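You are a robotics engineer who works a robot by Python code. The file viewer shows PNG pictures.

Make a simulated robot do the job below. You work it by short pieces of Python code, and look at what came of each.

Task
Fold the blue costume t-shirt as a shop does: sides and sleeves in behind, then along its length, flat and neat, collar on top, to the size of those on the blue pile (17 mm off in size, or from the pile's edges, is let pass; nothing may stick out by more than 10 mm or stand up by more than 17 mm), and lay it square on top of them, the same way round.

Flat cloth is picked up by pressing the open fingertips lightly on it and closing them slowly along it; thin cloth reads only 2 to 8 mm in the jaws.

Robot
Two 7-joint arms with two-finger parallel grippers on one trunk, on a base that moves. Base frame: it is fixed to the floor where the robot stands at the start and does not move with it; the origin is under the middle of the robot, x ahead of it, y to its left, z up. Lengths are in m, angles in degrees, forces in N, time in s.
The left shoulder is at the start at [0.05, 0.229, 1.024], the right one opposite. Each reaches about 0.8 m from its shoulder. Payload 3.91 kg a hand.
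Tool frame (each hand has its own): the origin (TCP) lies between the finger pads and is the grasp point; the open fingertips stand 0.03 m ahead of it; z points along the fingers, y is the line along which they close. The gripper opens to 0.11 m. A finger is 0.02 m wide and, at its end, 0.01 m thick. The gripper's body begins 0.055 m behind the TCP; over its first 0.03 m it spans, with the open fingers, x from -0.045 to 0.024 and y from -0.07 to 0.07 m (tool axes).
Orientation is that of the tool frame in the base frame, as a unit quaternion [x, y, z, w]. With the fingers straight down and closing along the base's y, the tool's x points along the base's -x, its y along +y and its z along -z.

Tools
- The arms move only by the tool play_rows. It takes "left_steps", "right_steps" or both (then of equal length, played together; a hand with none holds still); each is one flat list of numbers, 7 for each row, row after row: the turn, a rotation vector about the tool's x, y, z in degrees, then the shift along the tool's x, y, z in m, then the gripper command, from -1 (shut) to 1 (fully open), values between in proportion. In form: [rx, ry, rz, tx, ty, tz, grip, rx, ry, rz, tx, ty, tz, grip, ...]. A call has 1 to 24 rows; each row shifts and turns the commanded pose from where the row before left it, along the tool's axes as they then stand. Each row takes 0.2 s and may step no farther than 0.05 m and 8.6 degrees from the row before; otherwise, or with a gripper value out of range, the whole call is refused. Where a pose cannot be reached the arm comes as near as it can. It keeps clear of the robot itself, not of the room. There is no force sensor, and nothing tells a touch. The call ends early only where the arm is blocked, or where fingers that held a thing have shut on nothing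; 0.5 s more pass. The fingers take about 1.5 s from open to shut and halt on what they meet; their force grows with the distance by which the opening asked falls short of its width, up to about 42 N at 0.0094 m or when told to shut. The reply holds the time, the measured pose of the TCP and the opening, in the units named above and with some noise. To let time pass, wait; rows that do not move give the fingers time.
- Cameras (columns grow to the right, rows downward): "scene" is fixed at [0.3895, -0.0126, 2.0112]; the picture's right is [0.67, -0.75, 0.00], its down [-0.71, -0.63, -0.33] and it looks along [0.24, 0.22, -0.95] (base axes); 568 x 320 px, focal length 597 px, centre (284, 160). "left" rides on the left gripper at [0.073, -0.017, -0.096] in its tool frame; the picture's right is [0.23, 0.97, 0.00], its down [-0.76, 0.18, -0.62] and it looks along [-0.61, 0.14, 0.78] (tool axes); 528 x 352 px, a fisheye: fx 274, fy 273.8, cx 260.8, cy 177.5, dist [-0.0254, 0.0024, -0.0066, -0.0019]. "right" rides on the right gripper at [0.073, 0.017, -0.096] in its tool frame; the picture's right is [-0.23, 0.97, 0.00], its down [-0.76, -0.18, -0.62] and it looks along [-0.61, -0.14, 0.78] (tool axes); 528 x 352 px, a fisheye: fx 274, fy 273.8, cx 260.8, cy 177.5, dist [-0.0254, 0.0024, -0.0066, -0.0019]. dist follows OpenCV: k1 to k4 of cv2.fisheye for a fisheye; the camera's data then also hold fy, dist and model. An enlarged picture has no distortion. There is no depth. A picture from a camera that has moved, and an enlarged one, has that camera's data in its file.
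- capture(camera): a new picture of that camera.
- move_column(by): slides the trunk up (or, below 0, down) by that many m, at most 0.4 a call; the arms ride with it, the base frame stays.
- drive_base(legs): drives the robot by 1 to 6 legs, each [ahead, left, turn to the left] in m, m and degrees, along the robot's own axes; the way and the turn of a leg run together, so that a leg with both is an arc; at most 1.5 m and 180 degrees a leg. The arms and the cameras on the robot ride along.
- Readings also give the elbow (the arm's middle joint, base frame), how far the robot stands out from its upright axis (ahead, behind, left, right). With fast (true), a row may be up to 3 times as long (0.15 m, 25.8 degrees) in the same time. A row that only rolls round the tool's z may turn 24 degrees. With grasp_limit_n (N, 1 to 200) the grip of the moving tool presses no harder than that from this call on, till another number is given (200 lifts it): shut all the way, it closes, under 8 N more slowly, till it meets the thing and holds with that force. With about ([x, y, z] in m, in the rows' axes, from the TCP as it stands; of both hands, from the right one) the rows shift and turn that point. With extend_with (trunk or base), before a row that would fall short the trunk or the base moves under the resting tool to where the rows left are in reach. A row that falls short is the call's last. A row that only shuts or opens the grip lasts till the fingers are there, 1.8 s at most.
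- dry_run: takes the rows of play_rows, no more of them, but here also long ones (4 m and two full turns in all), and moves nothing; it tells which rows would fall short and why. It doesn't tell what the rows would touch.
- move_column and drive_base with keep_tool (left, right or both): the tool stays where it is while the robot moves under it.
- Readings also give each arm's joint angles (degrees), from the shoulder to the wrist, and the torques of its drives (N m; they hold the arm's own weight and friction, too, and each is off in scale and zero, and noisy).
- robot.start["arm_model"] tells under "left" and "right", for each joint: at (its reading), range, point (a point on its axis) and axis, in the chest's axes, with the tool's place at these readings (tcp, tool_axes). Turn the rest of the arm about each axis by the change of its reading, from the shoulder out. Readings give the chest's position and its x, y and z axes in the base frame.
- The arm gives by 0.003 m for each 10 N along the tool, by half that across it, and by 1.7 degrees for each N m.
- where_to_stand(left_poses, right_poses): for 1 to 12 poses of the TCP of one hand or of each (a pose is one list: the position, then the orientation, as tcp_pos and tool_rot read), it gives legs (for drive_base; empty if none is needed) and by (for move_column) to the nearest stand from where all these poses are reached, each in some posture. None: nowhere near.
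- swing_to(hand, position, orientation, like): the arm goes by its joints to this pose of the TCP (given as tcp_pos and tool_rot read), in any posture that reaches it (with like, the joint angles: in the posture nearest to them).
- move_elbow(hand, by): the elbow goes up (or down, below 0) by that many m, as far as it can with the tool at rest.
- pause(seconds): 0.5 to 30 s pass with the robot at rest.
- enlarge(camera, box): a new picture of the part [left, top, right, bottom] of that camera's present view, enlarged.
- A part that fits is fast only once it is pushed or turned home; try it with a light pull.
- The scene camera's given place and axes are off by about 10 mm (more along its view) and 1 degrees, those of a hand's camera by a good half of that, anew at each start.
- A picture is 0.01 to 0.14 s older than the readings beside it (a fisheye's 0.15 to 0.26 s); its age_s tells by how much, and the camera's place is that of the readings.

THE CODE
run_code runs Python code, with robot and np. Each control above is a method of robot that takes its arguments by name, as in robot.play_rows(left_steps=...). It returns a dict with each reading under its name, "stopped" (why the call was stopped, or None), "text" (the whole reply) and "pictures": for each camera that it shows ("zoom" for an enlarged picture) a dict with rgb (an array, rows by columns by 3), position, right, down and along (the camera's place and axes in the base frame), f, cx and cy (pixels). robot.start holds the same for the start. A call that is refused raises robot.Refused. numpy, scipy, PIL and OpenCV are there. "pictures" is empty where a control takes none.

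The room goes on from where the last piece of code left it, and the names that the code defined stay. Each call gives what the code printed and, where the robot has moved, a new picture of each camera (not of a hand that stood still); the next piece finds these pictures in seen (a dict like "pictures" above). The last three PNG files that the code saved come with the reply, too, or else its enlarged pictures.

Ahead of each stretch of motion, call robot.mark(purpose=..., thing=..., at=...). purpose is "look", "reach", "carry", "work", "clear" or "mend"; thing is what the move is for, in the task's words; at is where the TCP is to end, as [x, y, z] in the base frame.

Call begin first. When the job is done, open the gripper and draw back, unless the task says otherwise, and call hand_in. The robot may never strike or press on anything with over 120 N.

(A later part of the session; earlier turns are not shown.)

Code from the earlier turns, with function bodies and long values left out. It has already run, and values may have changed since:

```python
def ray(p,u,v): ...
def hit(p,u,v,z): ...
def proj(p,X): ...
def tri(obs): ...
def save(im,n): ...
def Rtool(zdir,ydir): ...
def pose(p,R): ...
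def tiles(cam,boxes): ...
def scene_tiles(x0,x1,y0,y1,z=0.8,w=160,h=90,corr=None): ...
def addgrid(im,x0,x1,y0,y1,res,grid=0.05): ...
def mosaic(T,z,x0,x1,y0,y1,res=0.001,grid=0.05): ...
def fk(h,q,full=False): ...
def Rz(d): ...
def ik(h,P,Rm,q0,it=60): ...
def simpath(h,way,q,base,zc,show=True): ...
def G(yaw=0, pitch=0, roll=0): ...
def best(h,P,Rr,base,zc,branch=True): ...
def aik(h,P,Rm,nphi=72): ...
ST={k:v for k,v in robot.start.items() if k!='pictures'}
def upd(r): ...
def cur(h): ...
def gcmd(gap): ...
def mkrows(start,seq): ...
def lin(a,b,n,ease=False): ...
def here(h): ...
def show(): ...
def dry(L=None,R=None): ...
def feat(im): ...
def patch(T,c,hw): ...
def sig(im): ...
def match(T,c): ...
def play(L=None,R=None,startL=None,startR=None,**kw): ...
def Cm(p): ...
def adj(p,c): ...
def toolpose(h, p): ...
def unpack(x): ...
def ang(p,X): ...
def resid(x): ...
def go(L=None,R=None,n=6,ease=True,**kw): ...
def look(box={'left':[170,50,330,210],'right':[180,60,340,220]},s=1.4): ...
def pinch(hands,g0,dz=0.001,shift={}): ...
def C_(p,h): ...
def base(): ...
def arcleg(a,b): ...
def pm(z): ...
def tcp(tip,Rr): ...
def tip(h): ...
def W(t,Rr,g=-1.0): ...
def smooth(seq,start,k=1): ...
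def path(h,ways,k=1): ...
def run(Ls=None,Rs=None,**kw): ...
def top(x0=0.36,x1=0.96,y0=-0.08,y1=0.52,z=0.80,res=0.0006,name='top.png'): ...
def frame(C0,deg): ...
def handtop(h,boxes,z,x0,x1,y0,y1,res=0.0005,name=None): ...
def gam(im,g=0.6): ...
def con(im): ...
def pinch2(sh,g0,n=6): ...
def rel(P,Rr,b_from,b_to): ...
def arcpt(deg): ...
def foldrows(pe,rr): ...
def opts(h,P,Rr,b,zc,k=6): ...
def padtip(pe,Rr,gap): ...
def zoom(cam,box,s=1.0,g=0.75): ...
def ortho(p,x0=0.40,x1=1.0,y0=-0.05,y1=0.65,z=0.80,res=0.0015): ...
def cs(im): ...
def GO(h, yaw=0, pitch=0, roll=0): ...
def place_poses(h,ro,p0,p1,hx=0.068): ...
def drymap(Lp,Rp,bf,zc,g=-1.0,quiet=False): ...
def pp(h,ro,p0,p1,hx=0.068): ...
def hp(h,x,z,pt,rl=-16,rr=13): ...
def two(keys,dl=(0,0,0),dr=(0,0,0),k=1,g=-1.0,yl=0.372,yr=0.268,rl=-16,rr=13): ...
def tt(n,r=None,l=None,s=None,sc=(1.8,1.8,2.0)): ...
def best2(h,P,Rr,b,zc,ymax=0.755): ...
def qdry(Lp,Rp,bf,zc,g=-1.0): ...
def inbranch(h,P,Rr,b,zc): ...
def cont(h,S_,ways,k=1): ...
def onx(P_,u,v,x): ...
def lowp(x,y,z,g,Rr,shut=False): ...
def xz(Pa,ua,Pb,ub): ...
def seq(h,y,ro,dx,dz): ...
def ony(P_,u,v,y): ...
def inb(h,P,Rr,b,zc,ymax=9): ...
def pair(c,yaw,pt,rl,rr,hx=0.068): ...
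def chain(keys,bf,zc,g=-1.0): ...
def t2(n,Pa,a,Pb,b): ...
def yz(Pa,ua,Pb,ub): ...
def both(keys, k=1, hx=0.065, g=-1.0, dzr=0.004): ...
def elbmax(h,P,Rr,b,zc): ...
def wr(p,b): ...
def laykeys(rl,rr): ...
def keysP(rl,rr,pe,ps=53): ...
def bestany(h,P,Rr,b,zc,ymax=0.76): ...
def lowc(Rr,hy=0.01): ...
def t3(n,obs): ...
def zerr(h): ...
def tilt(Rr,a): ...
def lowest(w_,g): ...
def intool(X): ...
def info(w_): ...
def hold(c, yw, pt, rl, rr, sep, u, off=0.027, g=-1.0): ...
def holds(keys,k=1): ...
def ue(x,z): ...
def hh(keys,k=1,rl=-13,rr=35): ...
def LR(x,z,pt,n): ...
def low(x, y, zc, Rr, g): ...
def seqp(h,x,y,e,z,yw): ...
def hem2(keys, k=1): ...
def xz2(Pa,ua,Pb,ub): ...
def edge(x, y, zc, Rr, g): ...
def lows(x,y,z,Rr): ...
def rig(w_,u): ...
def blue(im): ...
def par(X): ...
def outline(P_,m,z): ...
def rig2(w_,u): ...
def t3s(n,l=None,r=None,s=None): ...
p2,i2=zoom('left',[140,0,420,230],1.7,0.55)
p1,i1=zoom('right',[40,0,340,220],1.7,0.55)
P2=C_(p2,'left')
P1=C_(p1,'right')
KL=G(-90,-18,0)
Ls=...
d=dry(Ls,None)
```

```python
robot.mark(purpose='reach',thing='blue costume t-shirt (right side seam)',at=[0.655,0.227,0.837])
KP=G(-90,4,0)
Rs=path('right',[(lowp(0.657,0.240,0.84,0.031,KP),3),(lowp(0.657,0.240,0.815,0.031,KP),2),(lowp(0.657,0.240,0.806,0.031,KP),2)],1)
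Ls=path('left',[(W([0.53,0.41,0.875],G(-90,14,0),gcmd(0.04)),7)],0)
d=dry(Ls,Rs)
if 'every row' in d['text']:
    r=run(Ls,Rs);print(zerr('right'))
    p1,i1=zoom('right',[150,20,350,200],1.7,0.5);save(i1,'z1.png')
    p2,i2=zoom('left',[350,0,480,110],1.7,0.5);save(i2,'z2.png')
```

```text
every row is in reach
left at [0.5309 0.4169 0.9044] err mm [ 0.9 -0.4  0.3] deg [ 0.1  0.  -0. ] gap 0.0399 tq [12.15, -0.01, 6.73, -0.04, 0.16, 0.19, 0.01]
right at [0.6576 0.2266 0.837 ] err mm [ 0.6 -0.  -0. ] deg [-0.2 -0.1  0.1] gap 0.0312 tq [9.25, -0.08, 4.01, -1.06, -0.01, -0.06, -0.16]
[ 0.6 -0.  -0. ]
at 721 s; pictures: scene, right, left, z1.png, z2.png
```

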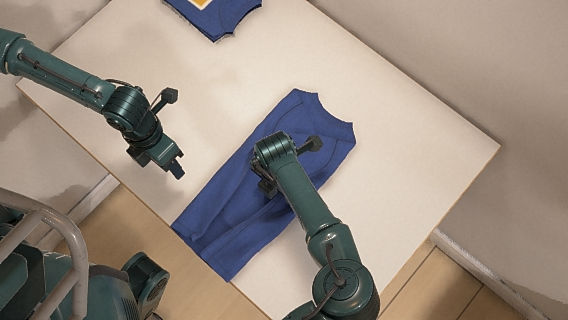

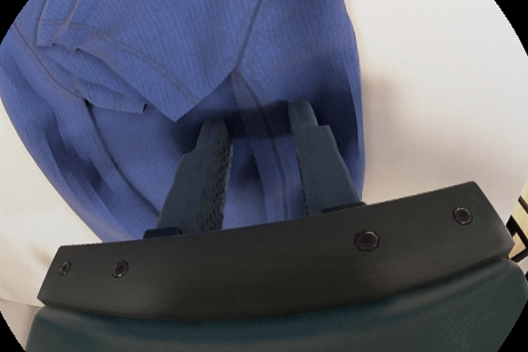

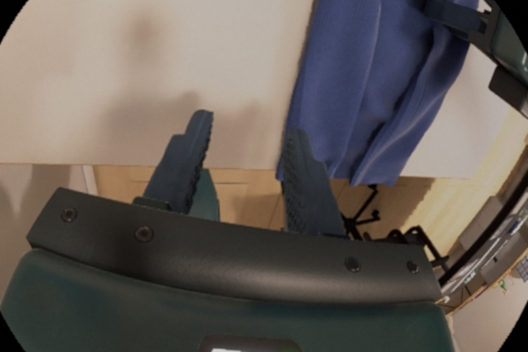

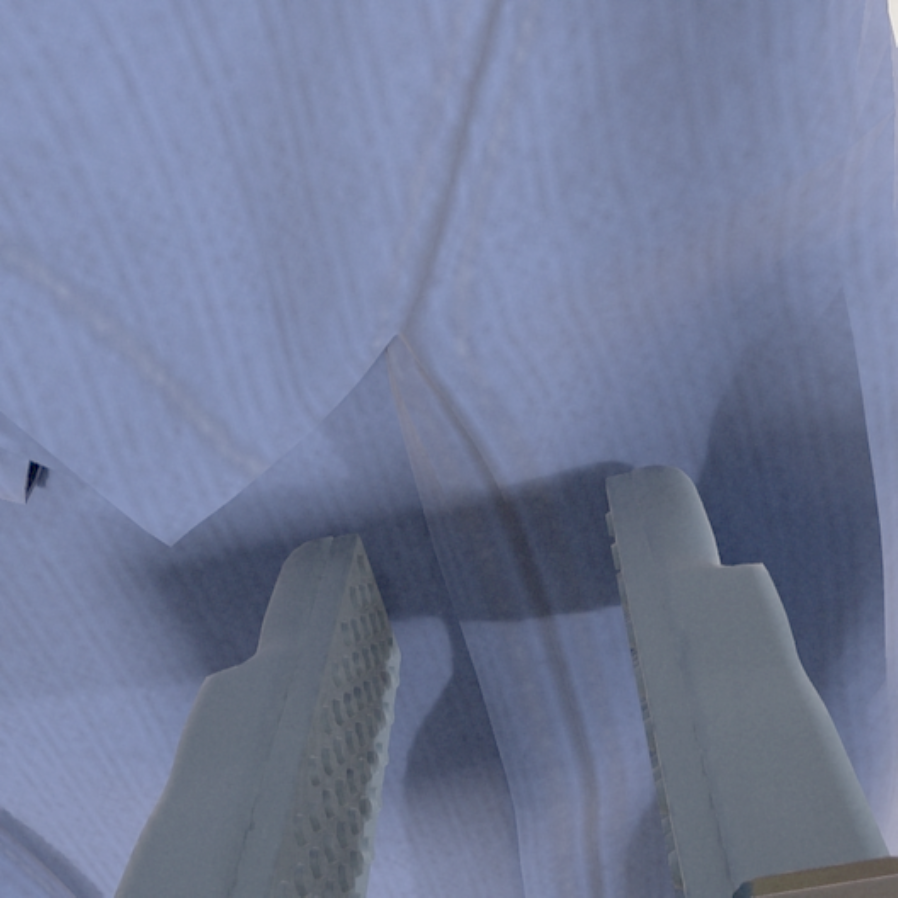

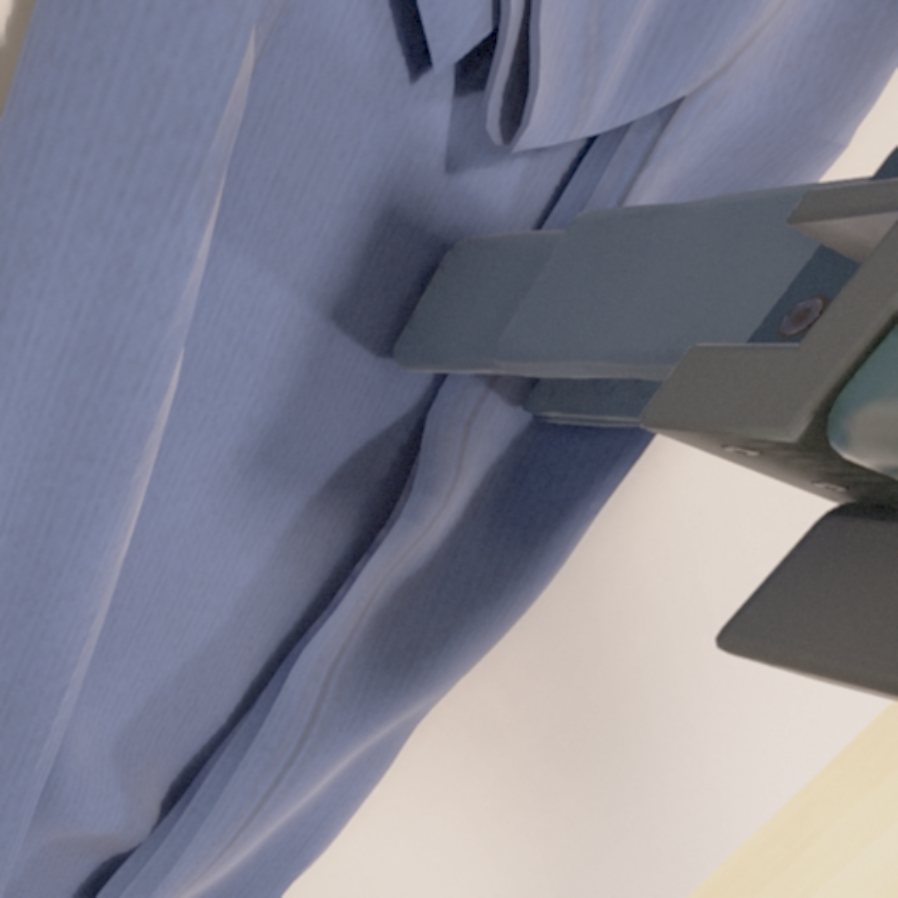

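```python
robot.mark(purpose='work',thing='blue costume t-shirt (draw the right side in)',at=[0.658,0.25,0.845])
KP2=G(-90,6,0)
Rs=path('right',[(lowp(0.657,0.235,0.8056,0.013,KP2),6),(lowp(0.657,0.232,0.8062,0.004,KP2,True),1),(lowp(0.657,0.232,0.8066,0.004,KP2,True),1)],0)
r=run(None,Rs);print(ST['right_finger_gap'])
if ST['right_finger_gap']>0.001:
    r=run(None,path('right',[(W([0.657,0.233,0.826],G(-90,6,0)),3)],0))
p1,i1=zoom('right',[120,0,400,200],1.7,0.5);save(i1,'z1.png')
p2,i2=zoom('left',[350,0,480,110],1.7,0.5);save(i2,'z2.png')
```

```text
right at [0.6579 0.2329 0.837 ] err mm [ 0.9 -0.2  0.4] deg [ 0.  -0.1  0. ] gap 0.0023 tq [9.14, 0.36, 3.13, -0.33, 0.12, -0.13, -0.13]
0.0023
right at [0.6572 0.2358 0.8557] err mm [ 0.2 -0.3 -0.1] deg [ 0.2 -0.1  0. ] gap 0.0023 tq [8.91, 0.85, 3.18, -0.93, 0.16, 0.13, -0.32]
at 723 s; pictures: scene, right, z1.png, z2.png
```

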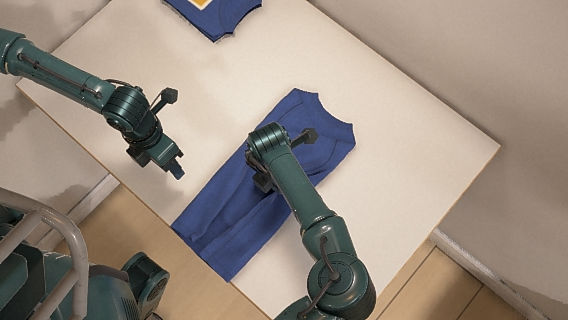

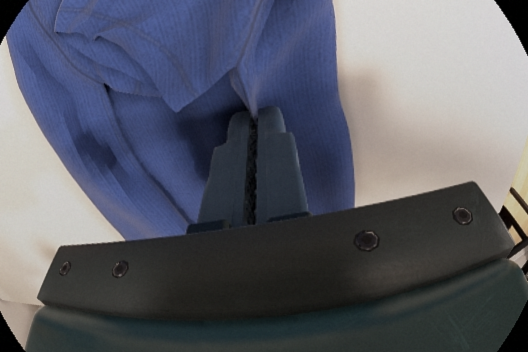

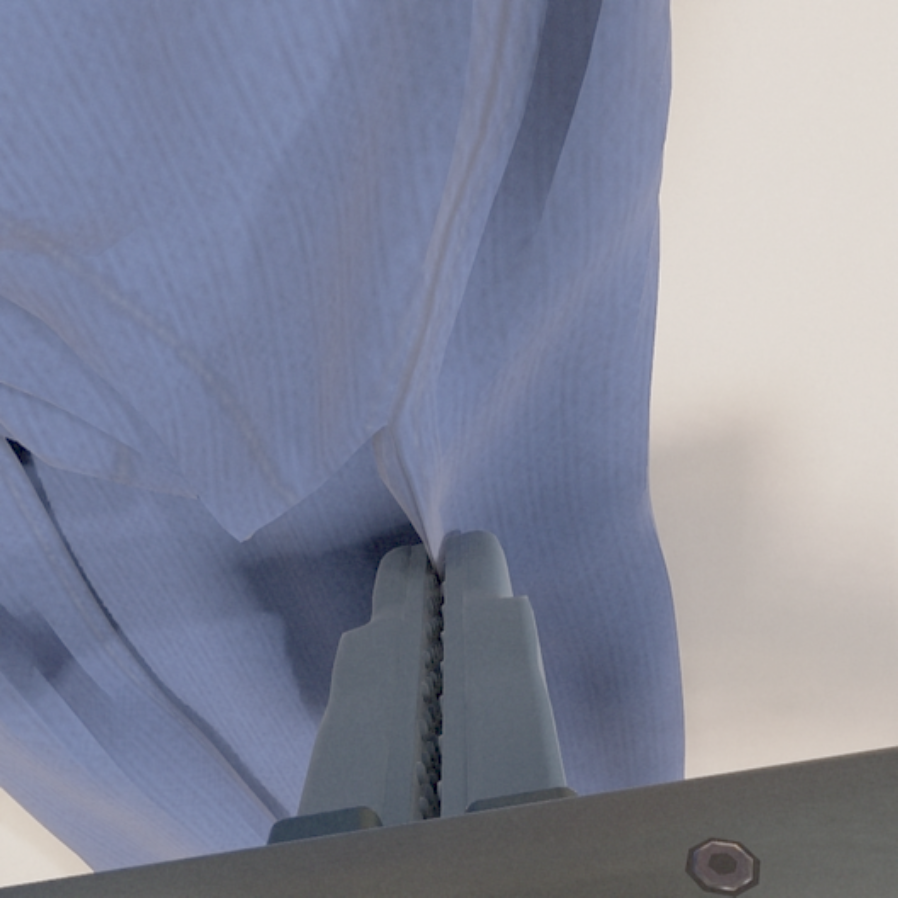

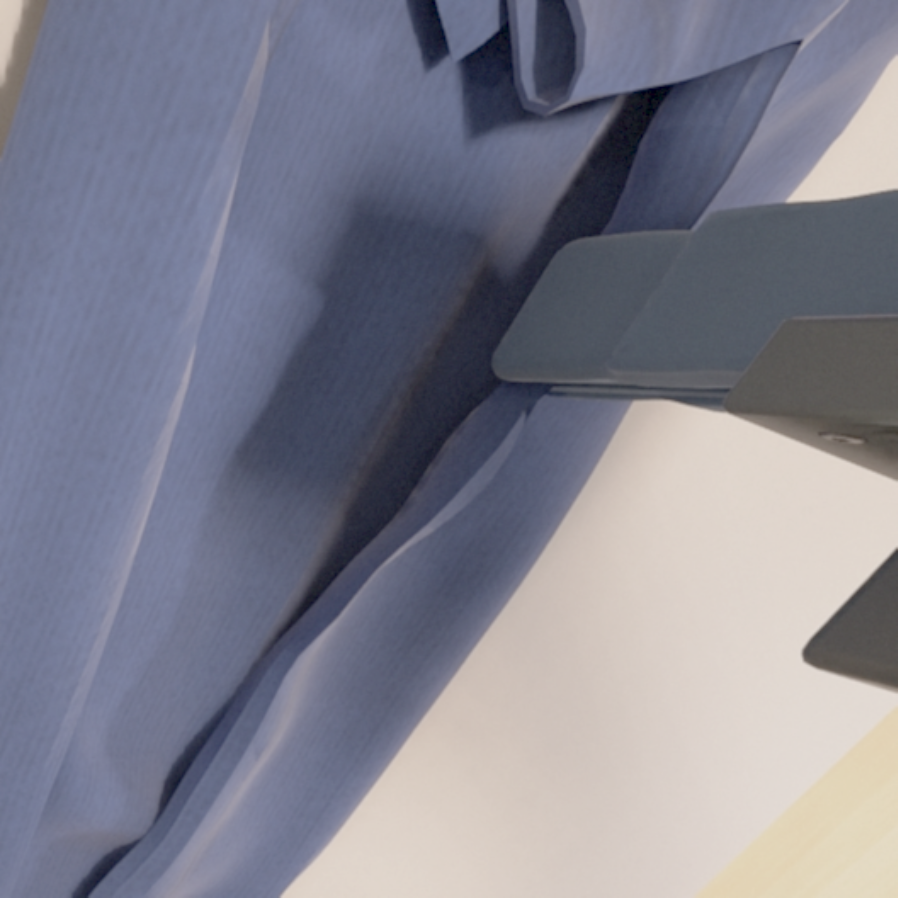

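```python
r=run(None,path('right',[(W([0.658,0.243,0.825],G(-90,15,0)),3),(W([0.658,0.245,0.816],G(-90,24,0)),3)],0))
T=top(0.40,0.95,0.08,0.48,0.803,0.0006)
p1,i1=zoom('right',[120,0,400,200],1.7,0.5);save(i1,'z1.png')
p2,i2=zoom('left',[350,0,480,110],1.7,0.5);save(i2,'z2.png')
P1=C_(p1,'right')
```

```text
right at [0.6589 0.2563 0.8437] err mm [ 0.9 -0.9  0.3] deg [-0.  -0.  -0.2] gap 0.0023 tq [9.1, -0.28, 2.84, -1.26, 0.07, 0.35, -0.18]
at 725 s; pictures: scene, right, top.png, z1.png, z2.png
```

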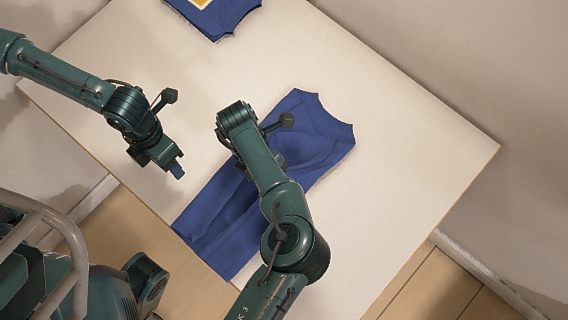

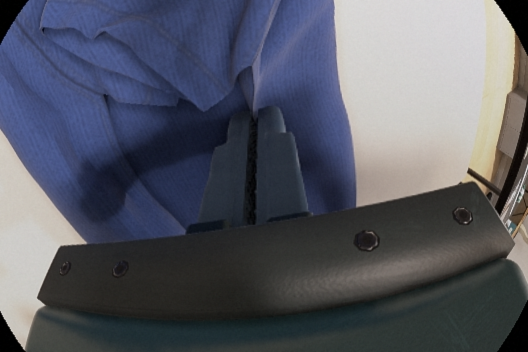

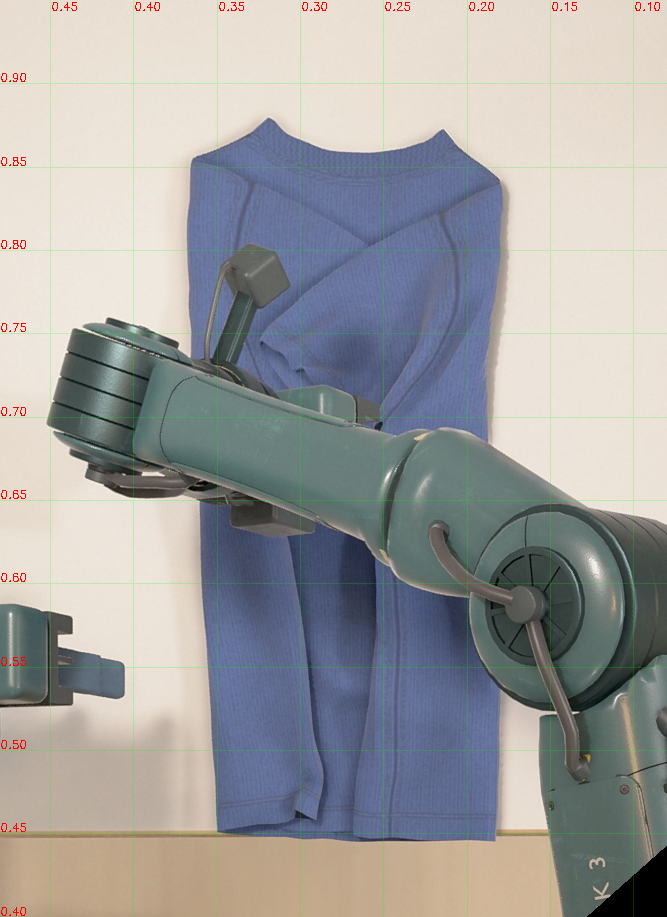

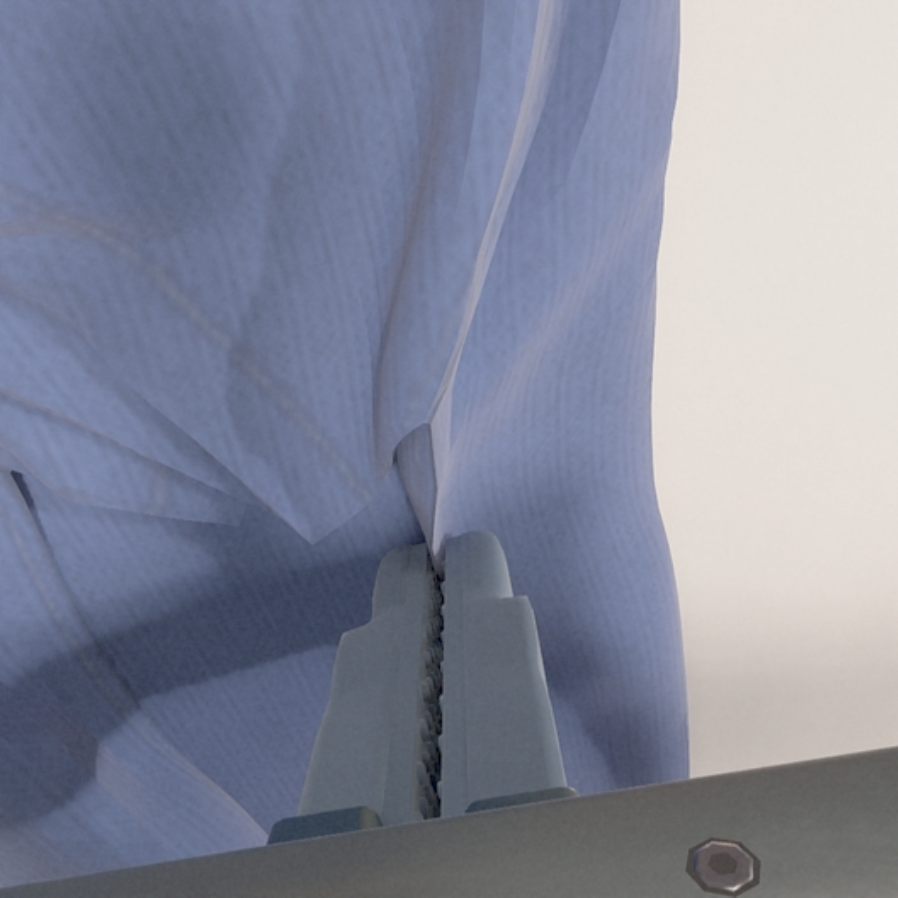

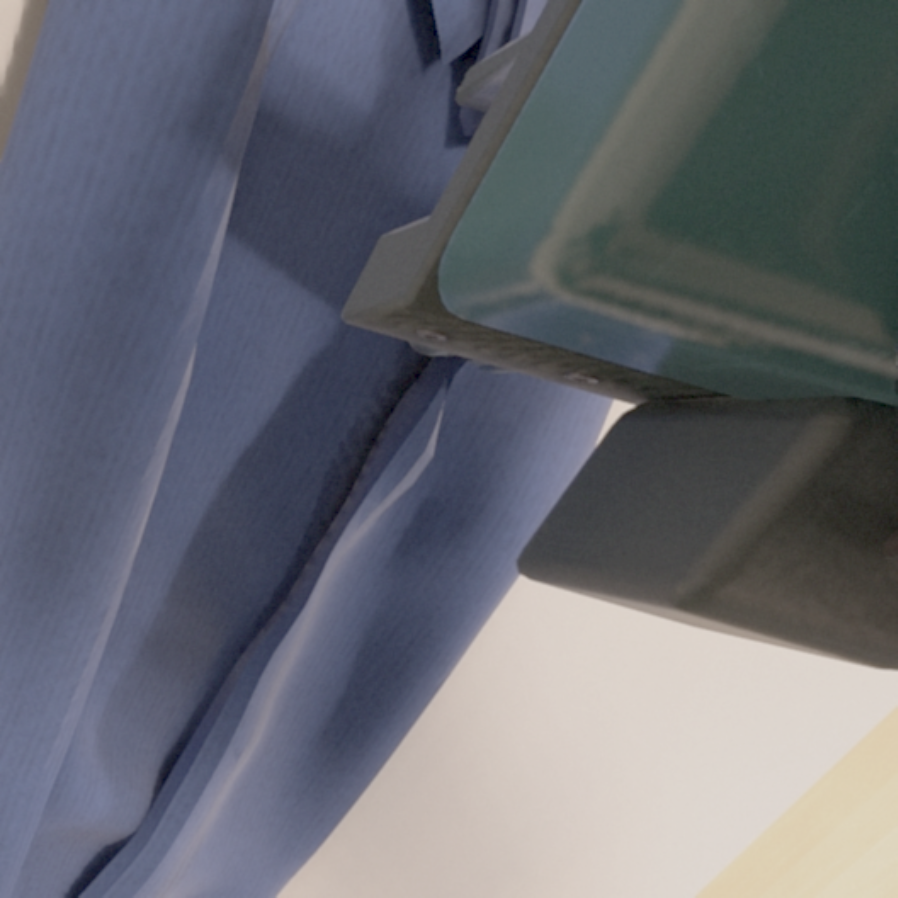

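```python
robot.mark(purpose='clear',thing='blue costume t-shirt',at=[0.675,0.265,0.885])
KR=G(-90,24,0)
Rs=path('right',[(W([0.658,0.244,0.813],KR),1),(W([0.658,0.253,0.8135],G(-90,20,0),gcmd(0.024)),3),(W([0.658,0.255,0.835],G(-92,12,0),gcmd(0.028)),2),(W([0.668,0.262,0.858],G(-98,-2,0),gcmd(0.03)),3)],0)
d=dry(None,Rs)
if 'every row' in d['text']:
    r=run(None,Rs)
    T=top(0.40,0.95,0.08,0.48,0.803,0.0006)
    p1,i1=zoom('right',[120,0,400,200],1.7,0.5);save(i1,'z1.png')
    p2,i2=zoom('left',[340,0,480,110],1.7,0.5);save(i2,'z2.png')
    P1=C_(p1,'right');P2=C_(p2,'left')
```

```text
every row is in reach
right at [0.6682 0.2602 0.8889] err mm [ 0.3 -0.8  0.9] deg [ 0.  -0.3 -0.2] gap 0.0308 tq [9.5, 0.25, 3.56, -1.29, 0.15, -0.01, -0.26]
at 727 s; pictures: scene, right, top.png, z1.png, z2.png
```

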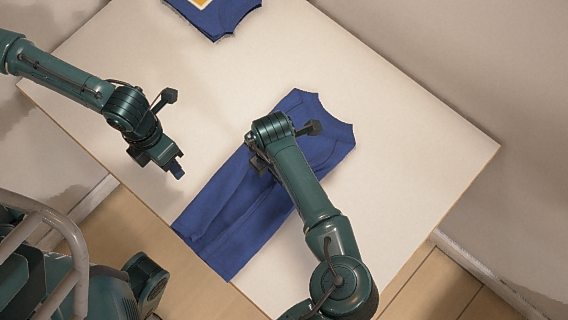

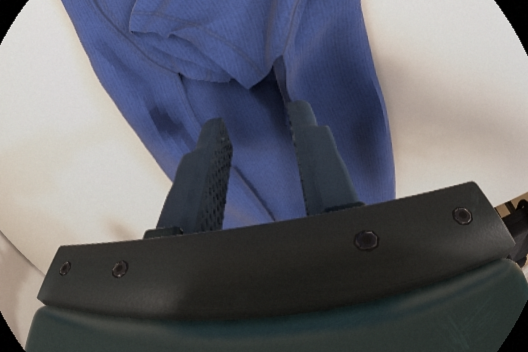

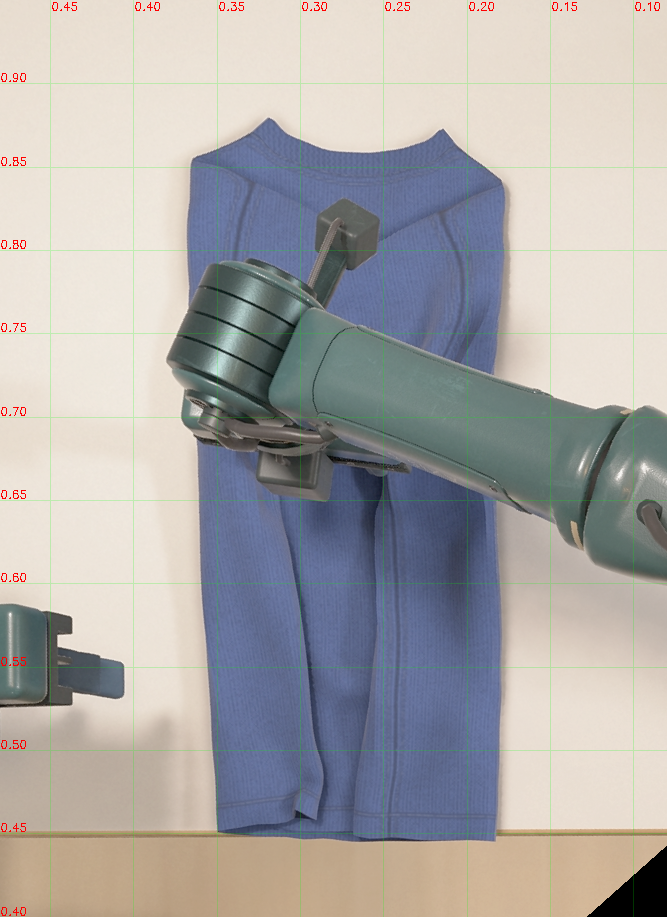

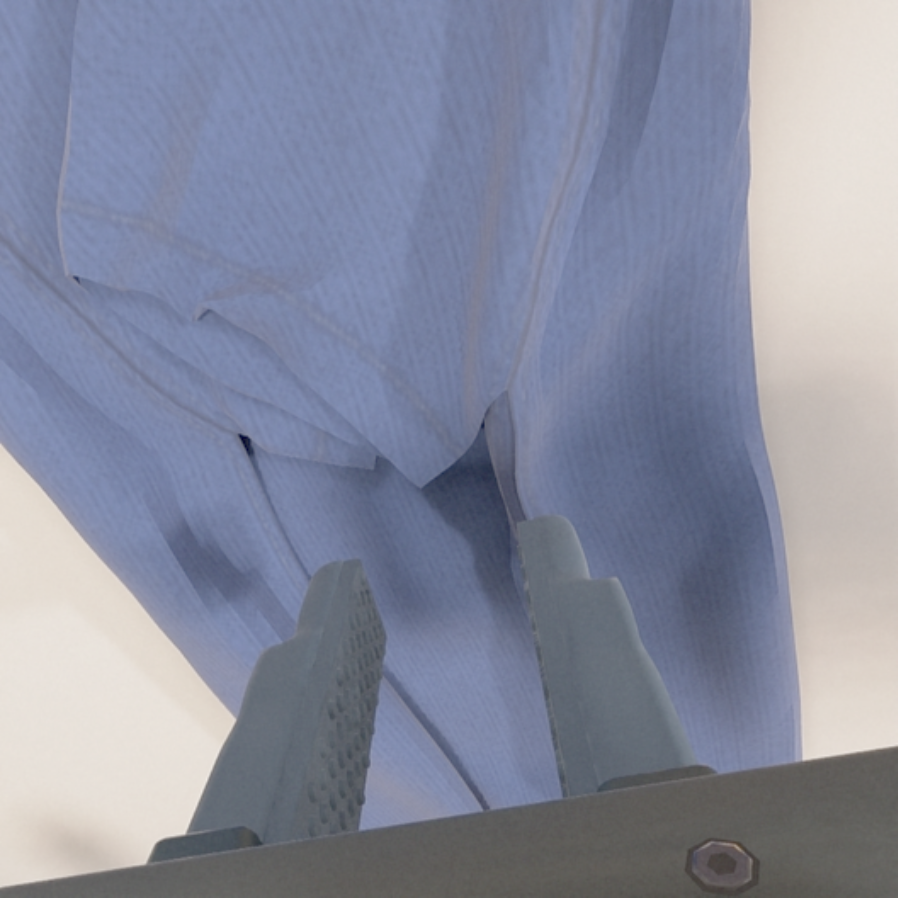

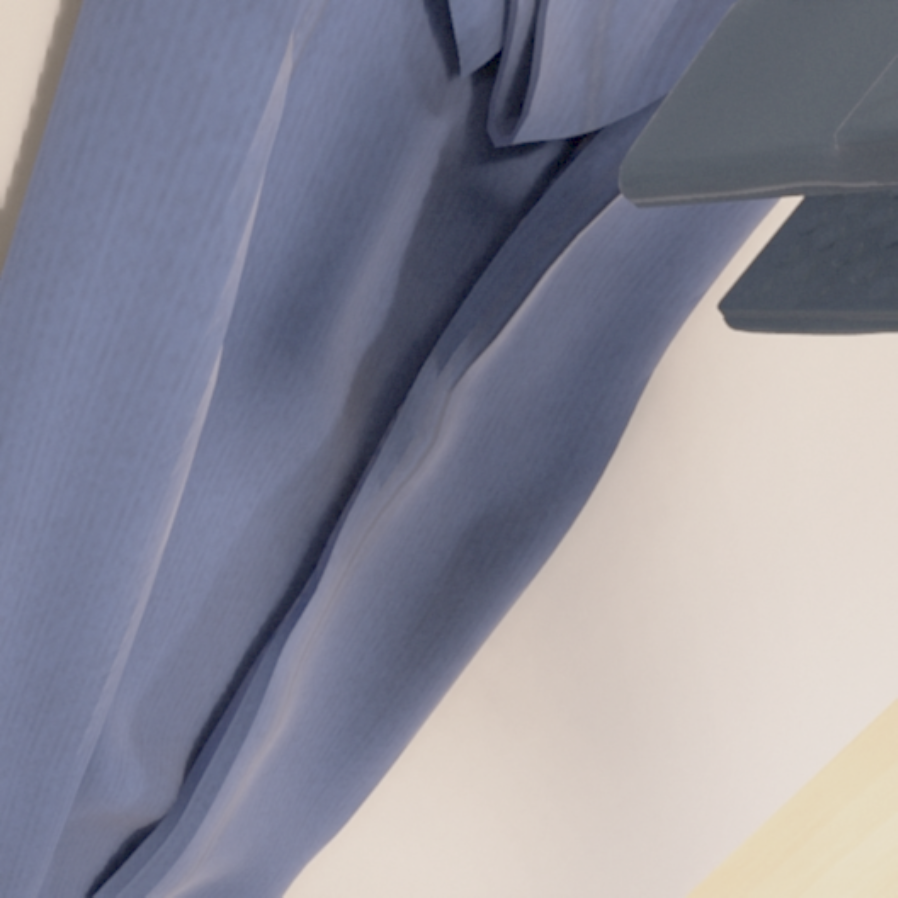

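```python
X=t3('cuffR',[(P1,(423,487),1.7),(P2,(500,145),1.7)])
t3('cuffL',[(P1,(376,468),1.7),(P2,(460,75),1.7)])
for n,(u,v) in dict(cu=(70,275),c2=(203,315),c3=(300,385),arm=(510,392),armL=(243,437)).items(): print(n,hit(P1,u/1.7,v/1.7,0.814).round(4))
p3,i3=zoom('left',[380,0,480,60],1.7,0.5);save(i3,'z2.png')
```

```text
cuffR [0.6713 0.268  0.8088] [array([1.5, 1.4]), array([ 0.5, -3.7])]
cuffL [0.6785 0.2793 0.8023] [array([1.7, 1.5]), array([ 0.7, -4.4])]
cu [0.7432 0.3215 0.814 ]
c2 [0.7265 0.2985 0.814 ]
c3 [0.7062 0.2852 0.814 ]
arm [0.6874 0.2395 0.814 ]
armL [0.7008 0.3044 0.814 ]
at 727 s; pictures: z2.png
```

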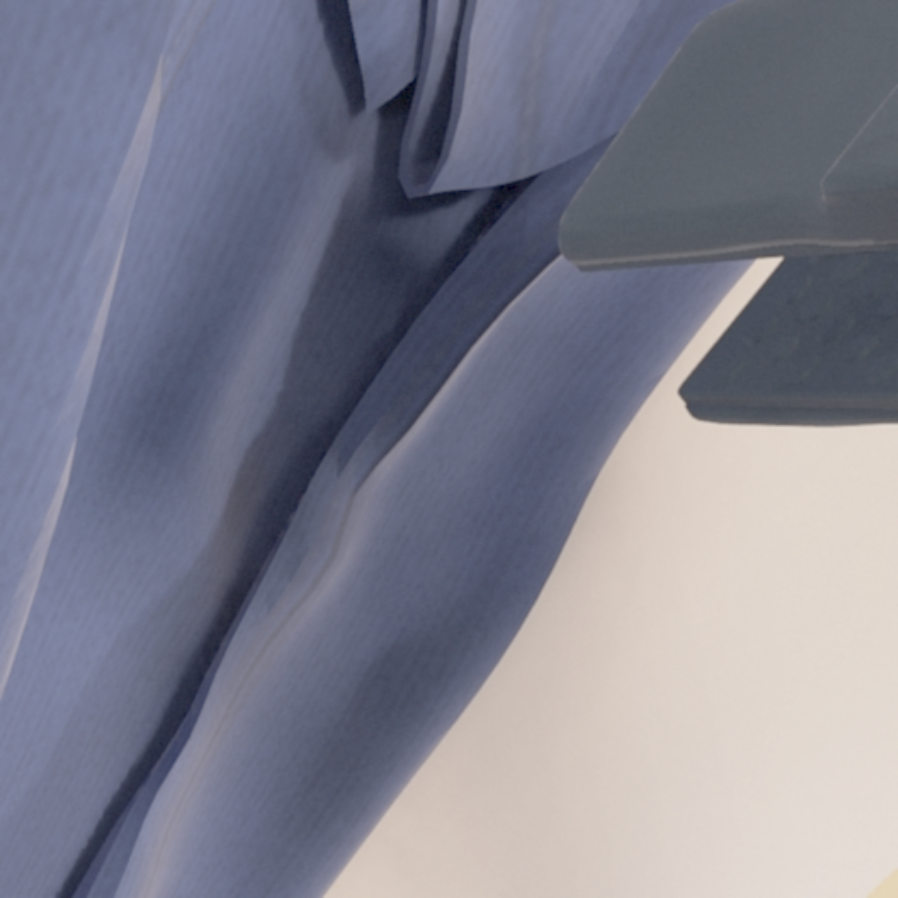

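```python
robot.mark(purpose='reach',thing='blue costume t-shirt (right cuff corner)',at=[0.684,0.268,0.84])
KC=G(-68,3,0)
Rs=path('right',[(lowp(0.678,0.281,0.84,0.024,KC),4),(lowp(0.678,0.281,0.818,0.024,KC),2),(lowp(0.678,0.281,0.8095,0.024,KC),2)],1)
d=dry(None,Rs)
if 'every row' in d['text']:
    r=run(None,Rs);print(zerr('right'))
    p1,i1=zoom('right',[150,20,350,200],1.7,0.5);save(i1,'z1.png')
    p3,i3=zoom('left',[380,0,480,60],1.7,0.5);save(i3,'z2.png')
```

```text
every row is in reach
right at [0.6828 0.2714 0.84  ] err mm [ 0.9  0.1 -0.1] deg [-0.1  0.1 -0.1] gap 0.0239 tq [9.86, 0.41, 3.23, -0.55, 0.0, -0.01, -0.15]
[ 0.9  0.1 -0.1]
at 730 s; pictures: scene, right, z1.png, z2.png
```

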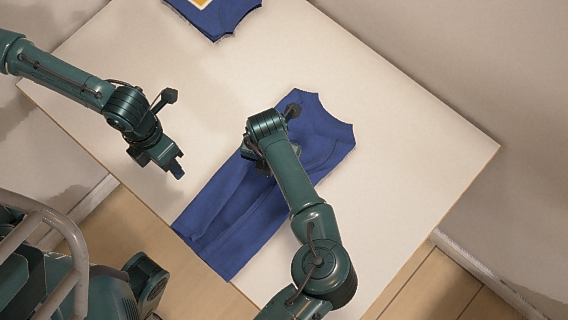

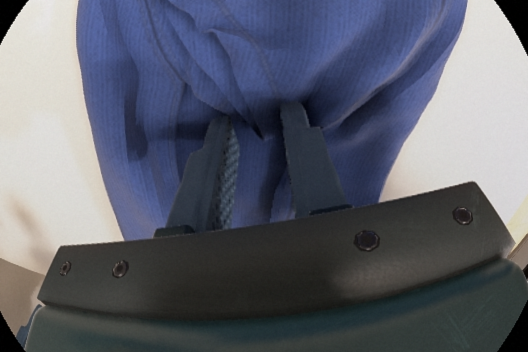

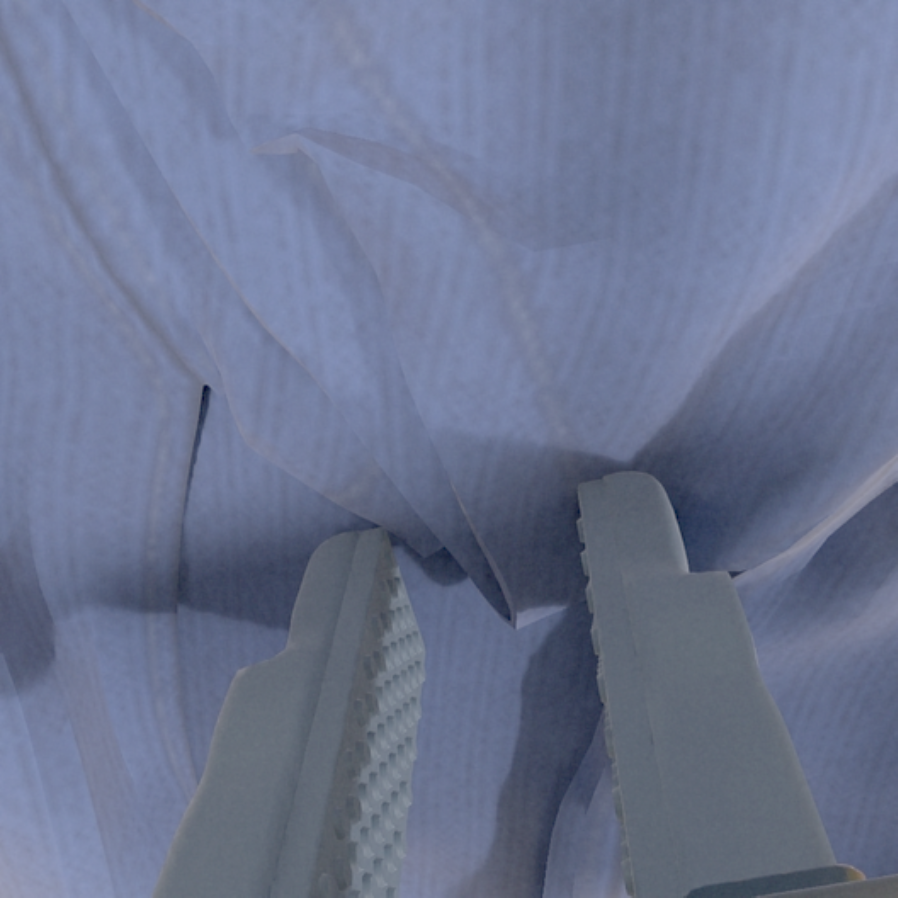

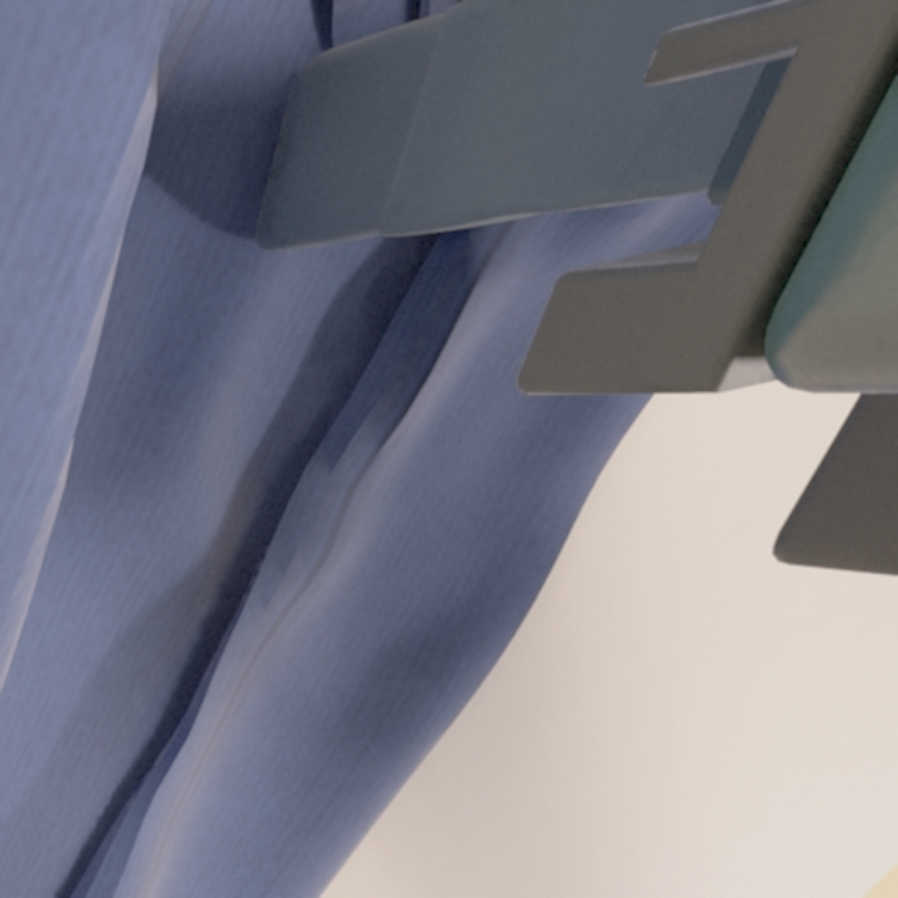

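```python
robot.mark(purpose='work',thing='blue costume t-shirt (draw the right sleeve flat)',at=[0.681,0.278,0.84])
Rs=path('right',[(lowp(0.678,0.283,0.8098,0.013,KC),5)],0)
r=run(None,Rs);print(zerr('right'))
p1,i1=zoom('right',[130,0,390,200],1.7,0.5);save(i1,'z1.png')
p3,i3=zoom('left',[360,0,480,90],1.7,0.5);save(i3,'z2.png')
```

```text
right at [0.6803 0.2779 0.8404] err mm [ 0.5 -0.5  0.3] deg [-0.1  0.1 -0.1] gap 0.011 tq [9.98, -0.09, 2.95, -1.04, 0.09, -0.03, -0.23]
[ 0.5 -0.5  0.3]
at 731 s; pictures: scene, right, z1.png, z2.png
```

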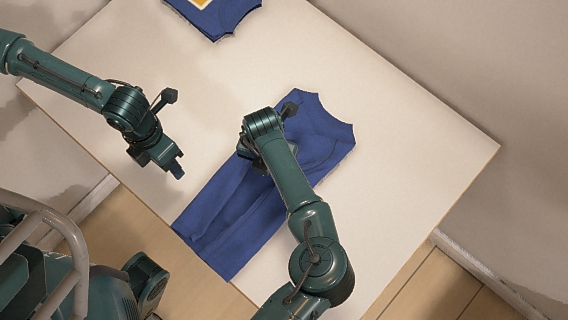

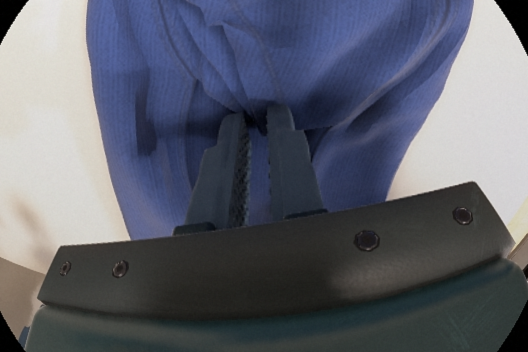

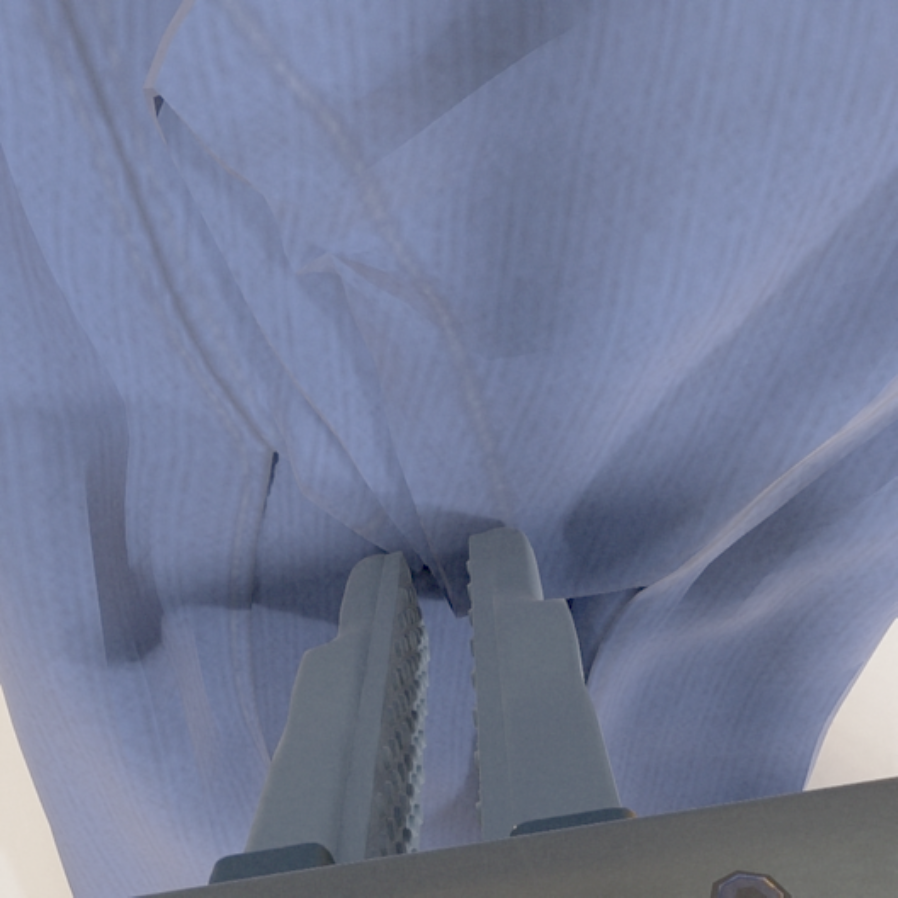

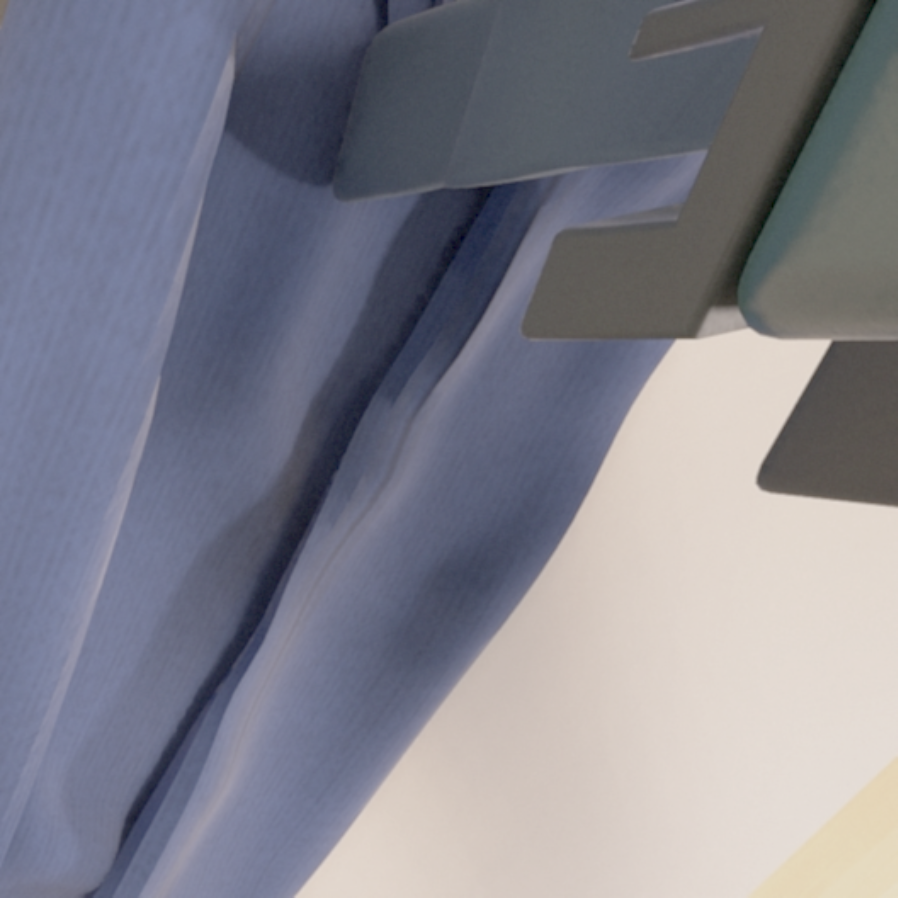

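```python
robot.mark(purpose='clear',thing='blue costume t-shirt',at=[0.66,0.13,0.90])
Rs=path('right',[(lowp(0.678,0.285,0.83,0.016,KC),2),(W([0.675,0.25,0.865],G(-72,0,0),gcmd(0.03)),2),(W([0.655,0.125,0.875],G(-80,-12,0),gcmd(0.06)),4)],1)
d=dry(None,Rs)
if 'every row' in d['text']:
    r=run(None,Rs)
    T=top(0.40,0.95,0.08,0.48,0.803,0.0005)
    p1,i1=zoom('right',[20,0,320,220],1.7,0.5);save(i1,'z1.png')
    p2,i2=zoom('left',[280,0,480,200],1.7,0.5);save(i2,'z2.png')
```

```text
every row is in reach
right at [0.6561 0.1189 0.9043] err mm [ 0.  0. -0.] deg [ 0.1 -0.3 -0. ] gap 0.0604 tq [8.74, -0.69, 4.03, -0.81, 0.39, -0.12, -0.21]
at 733 s; pictures: scene, right, top.png, z1.png, z2.png
```

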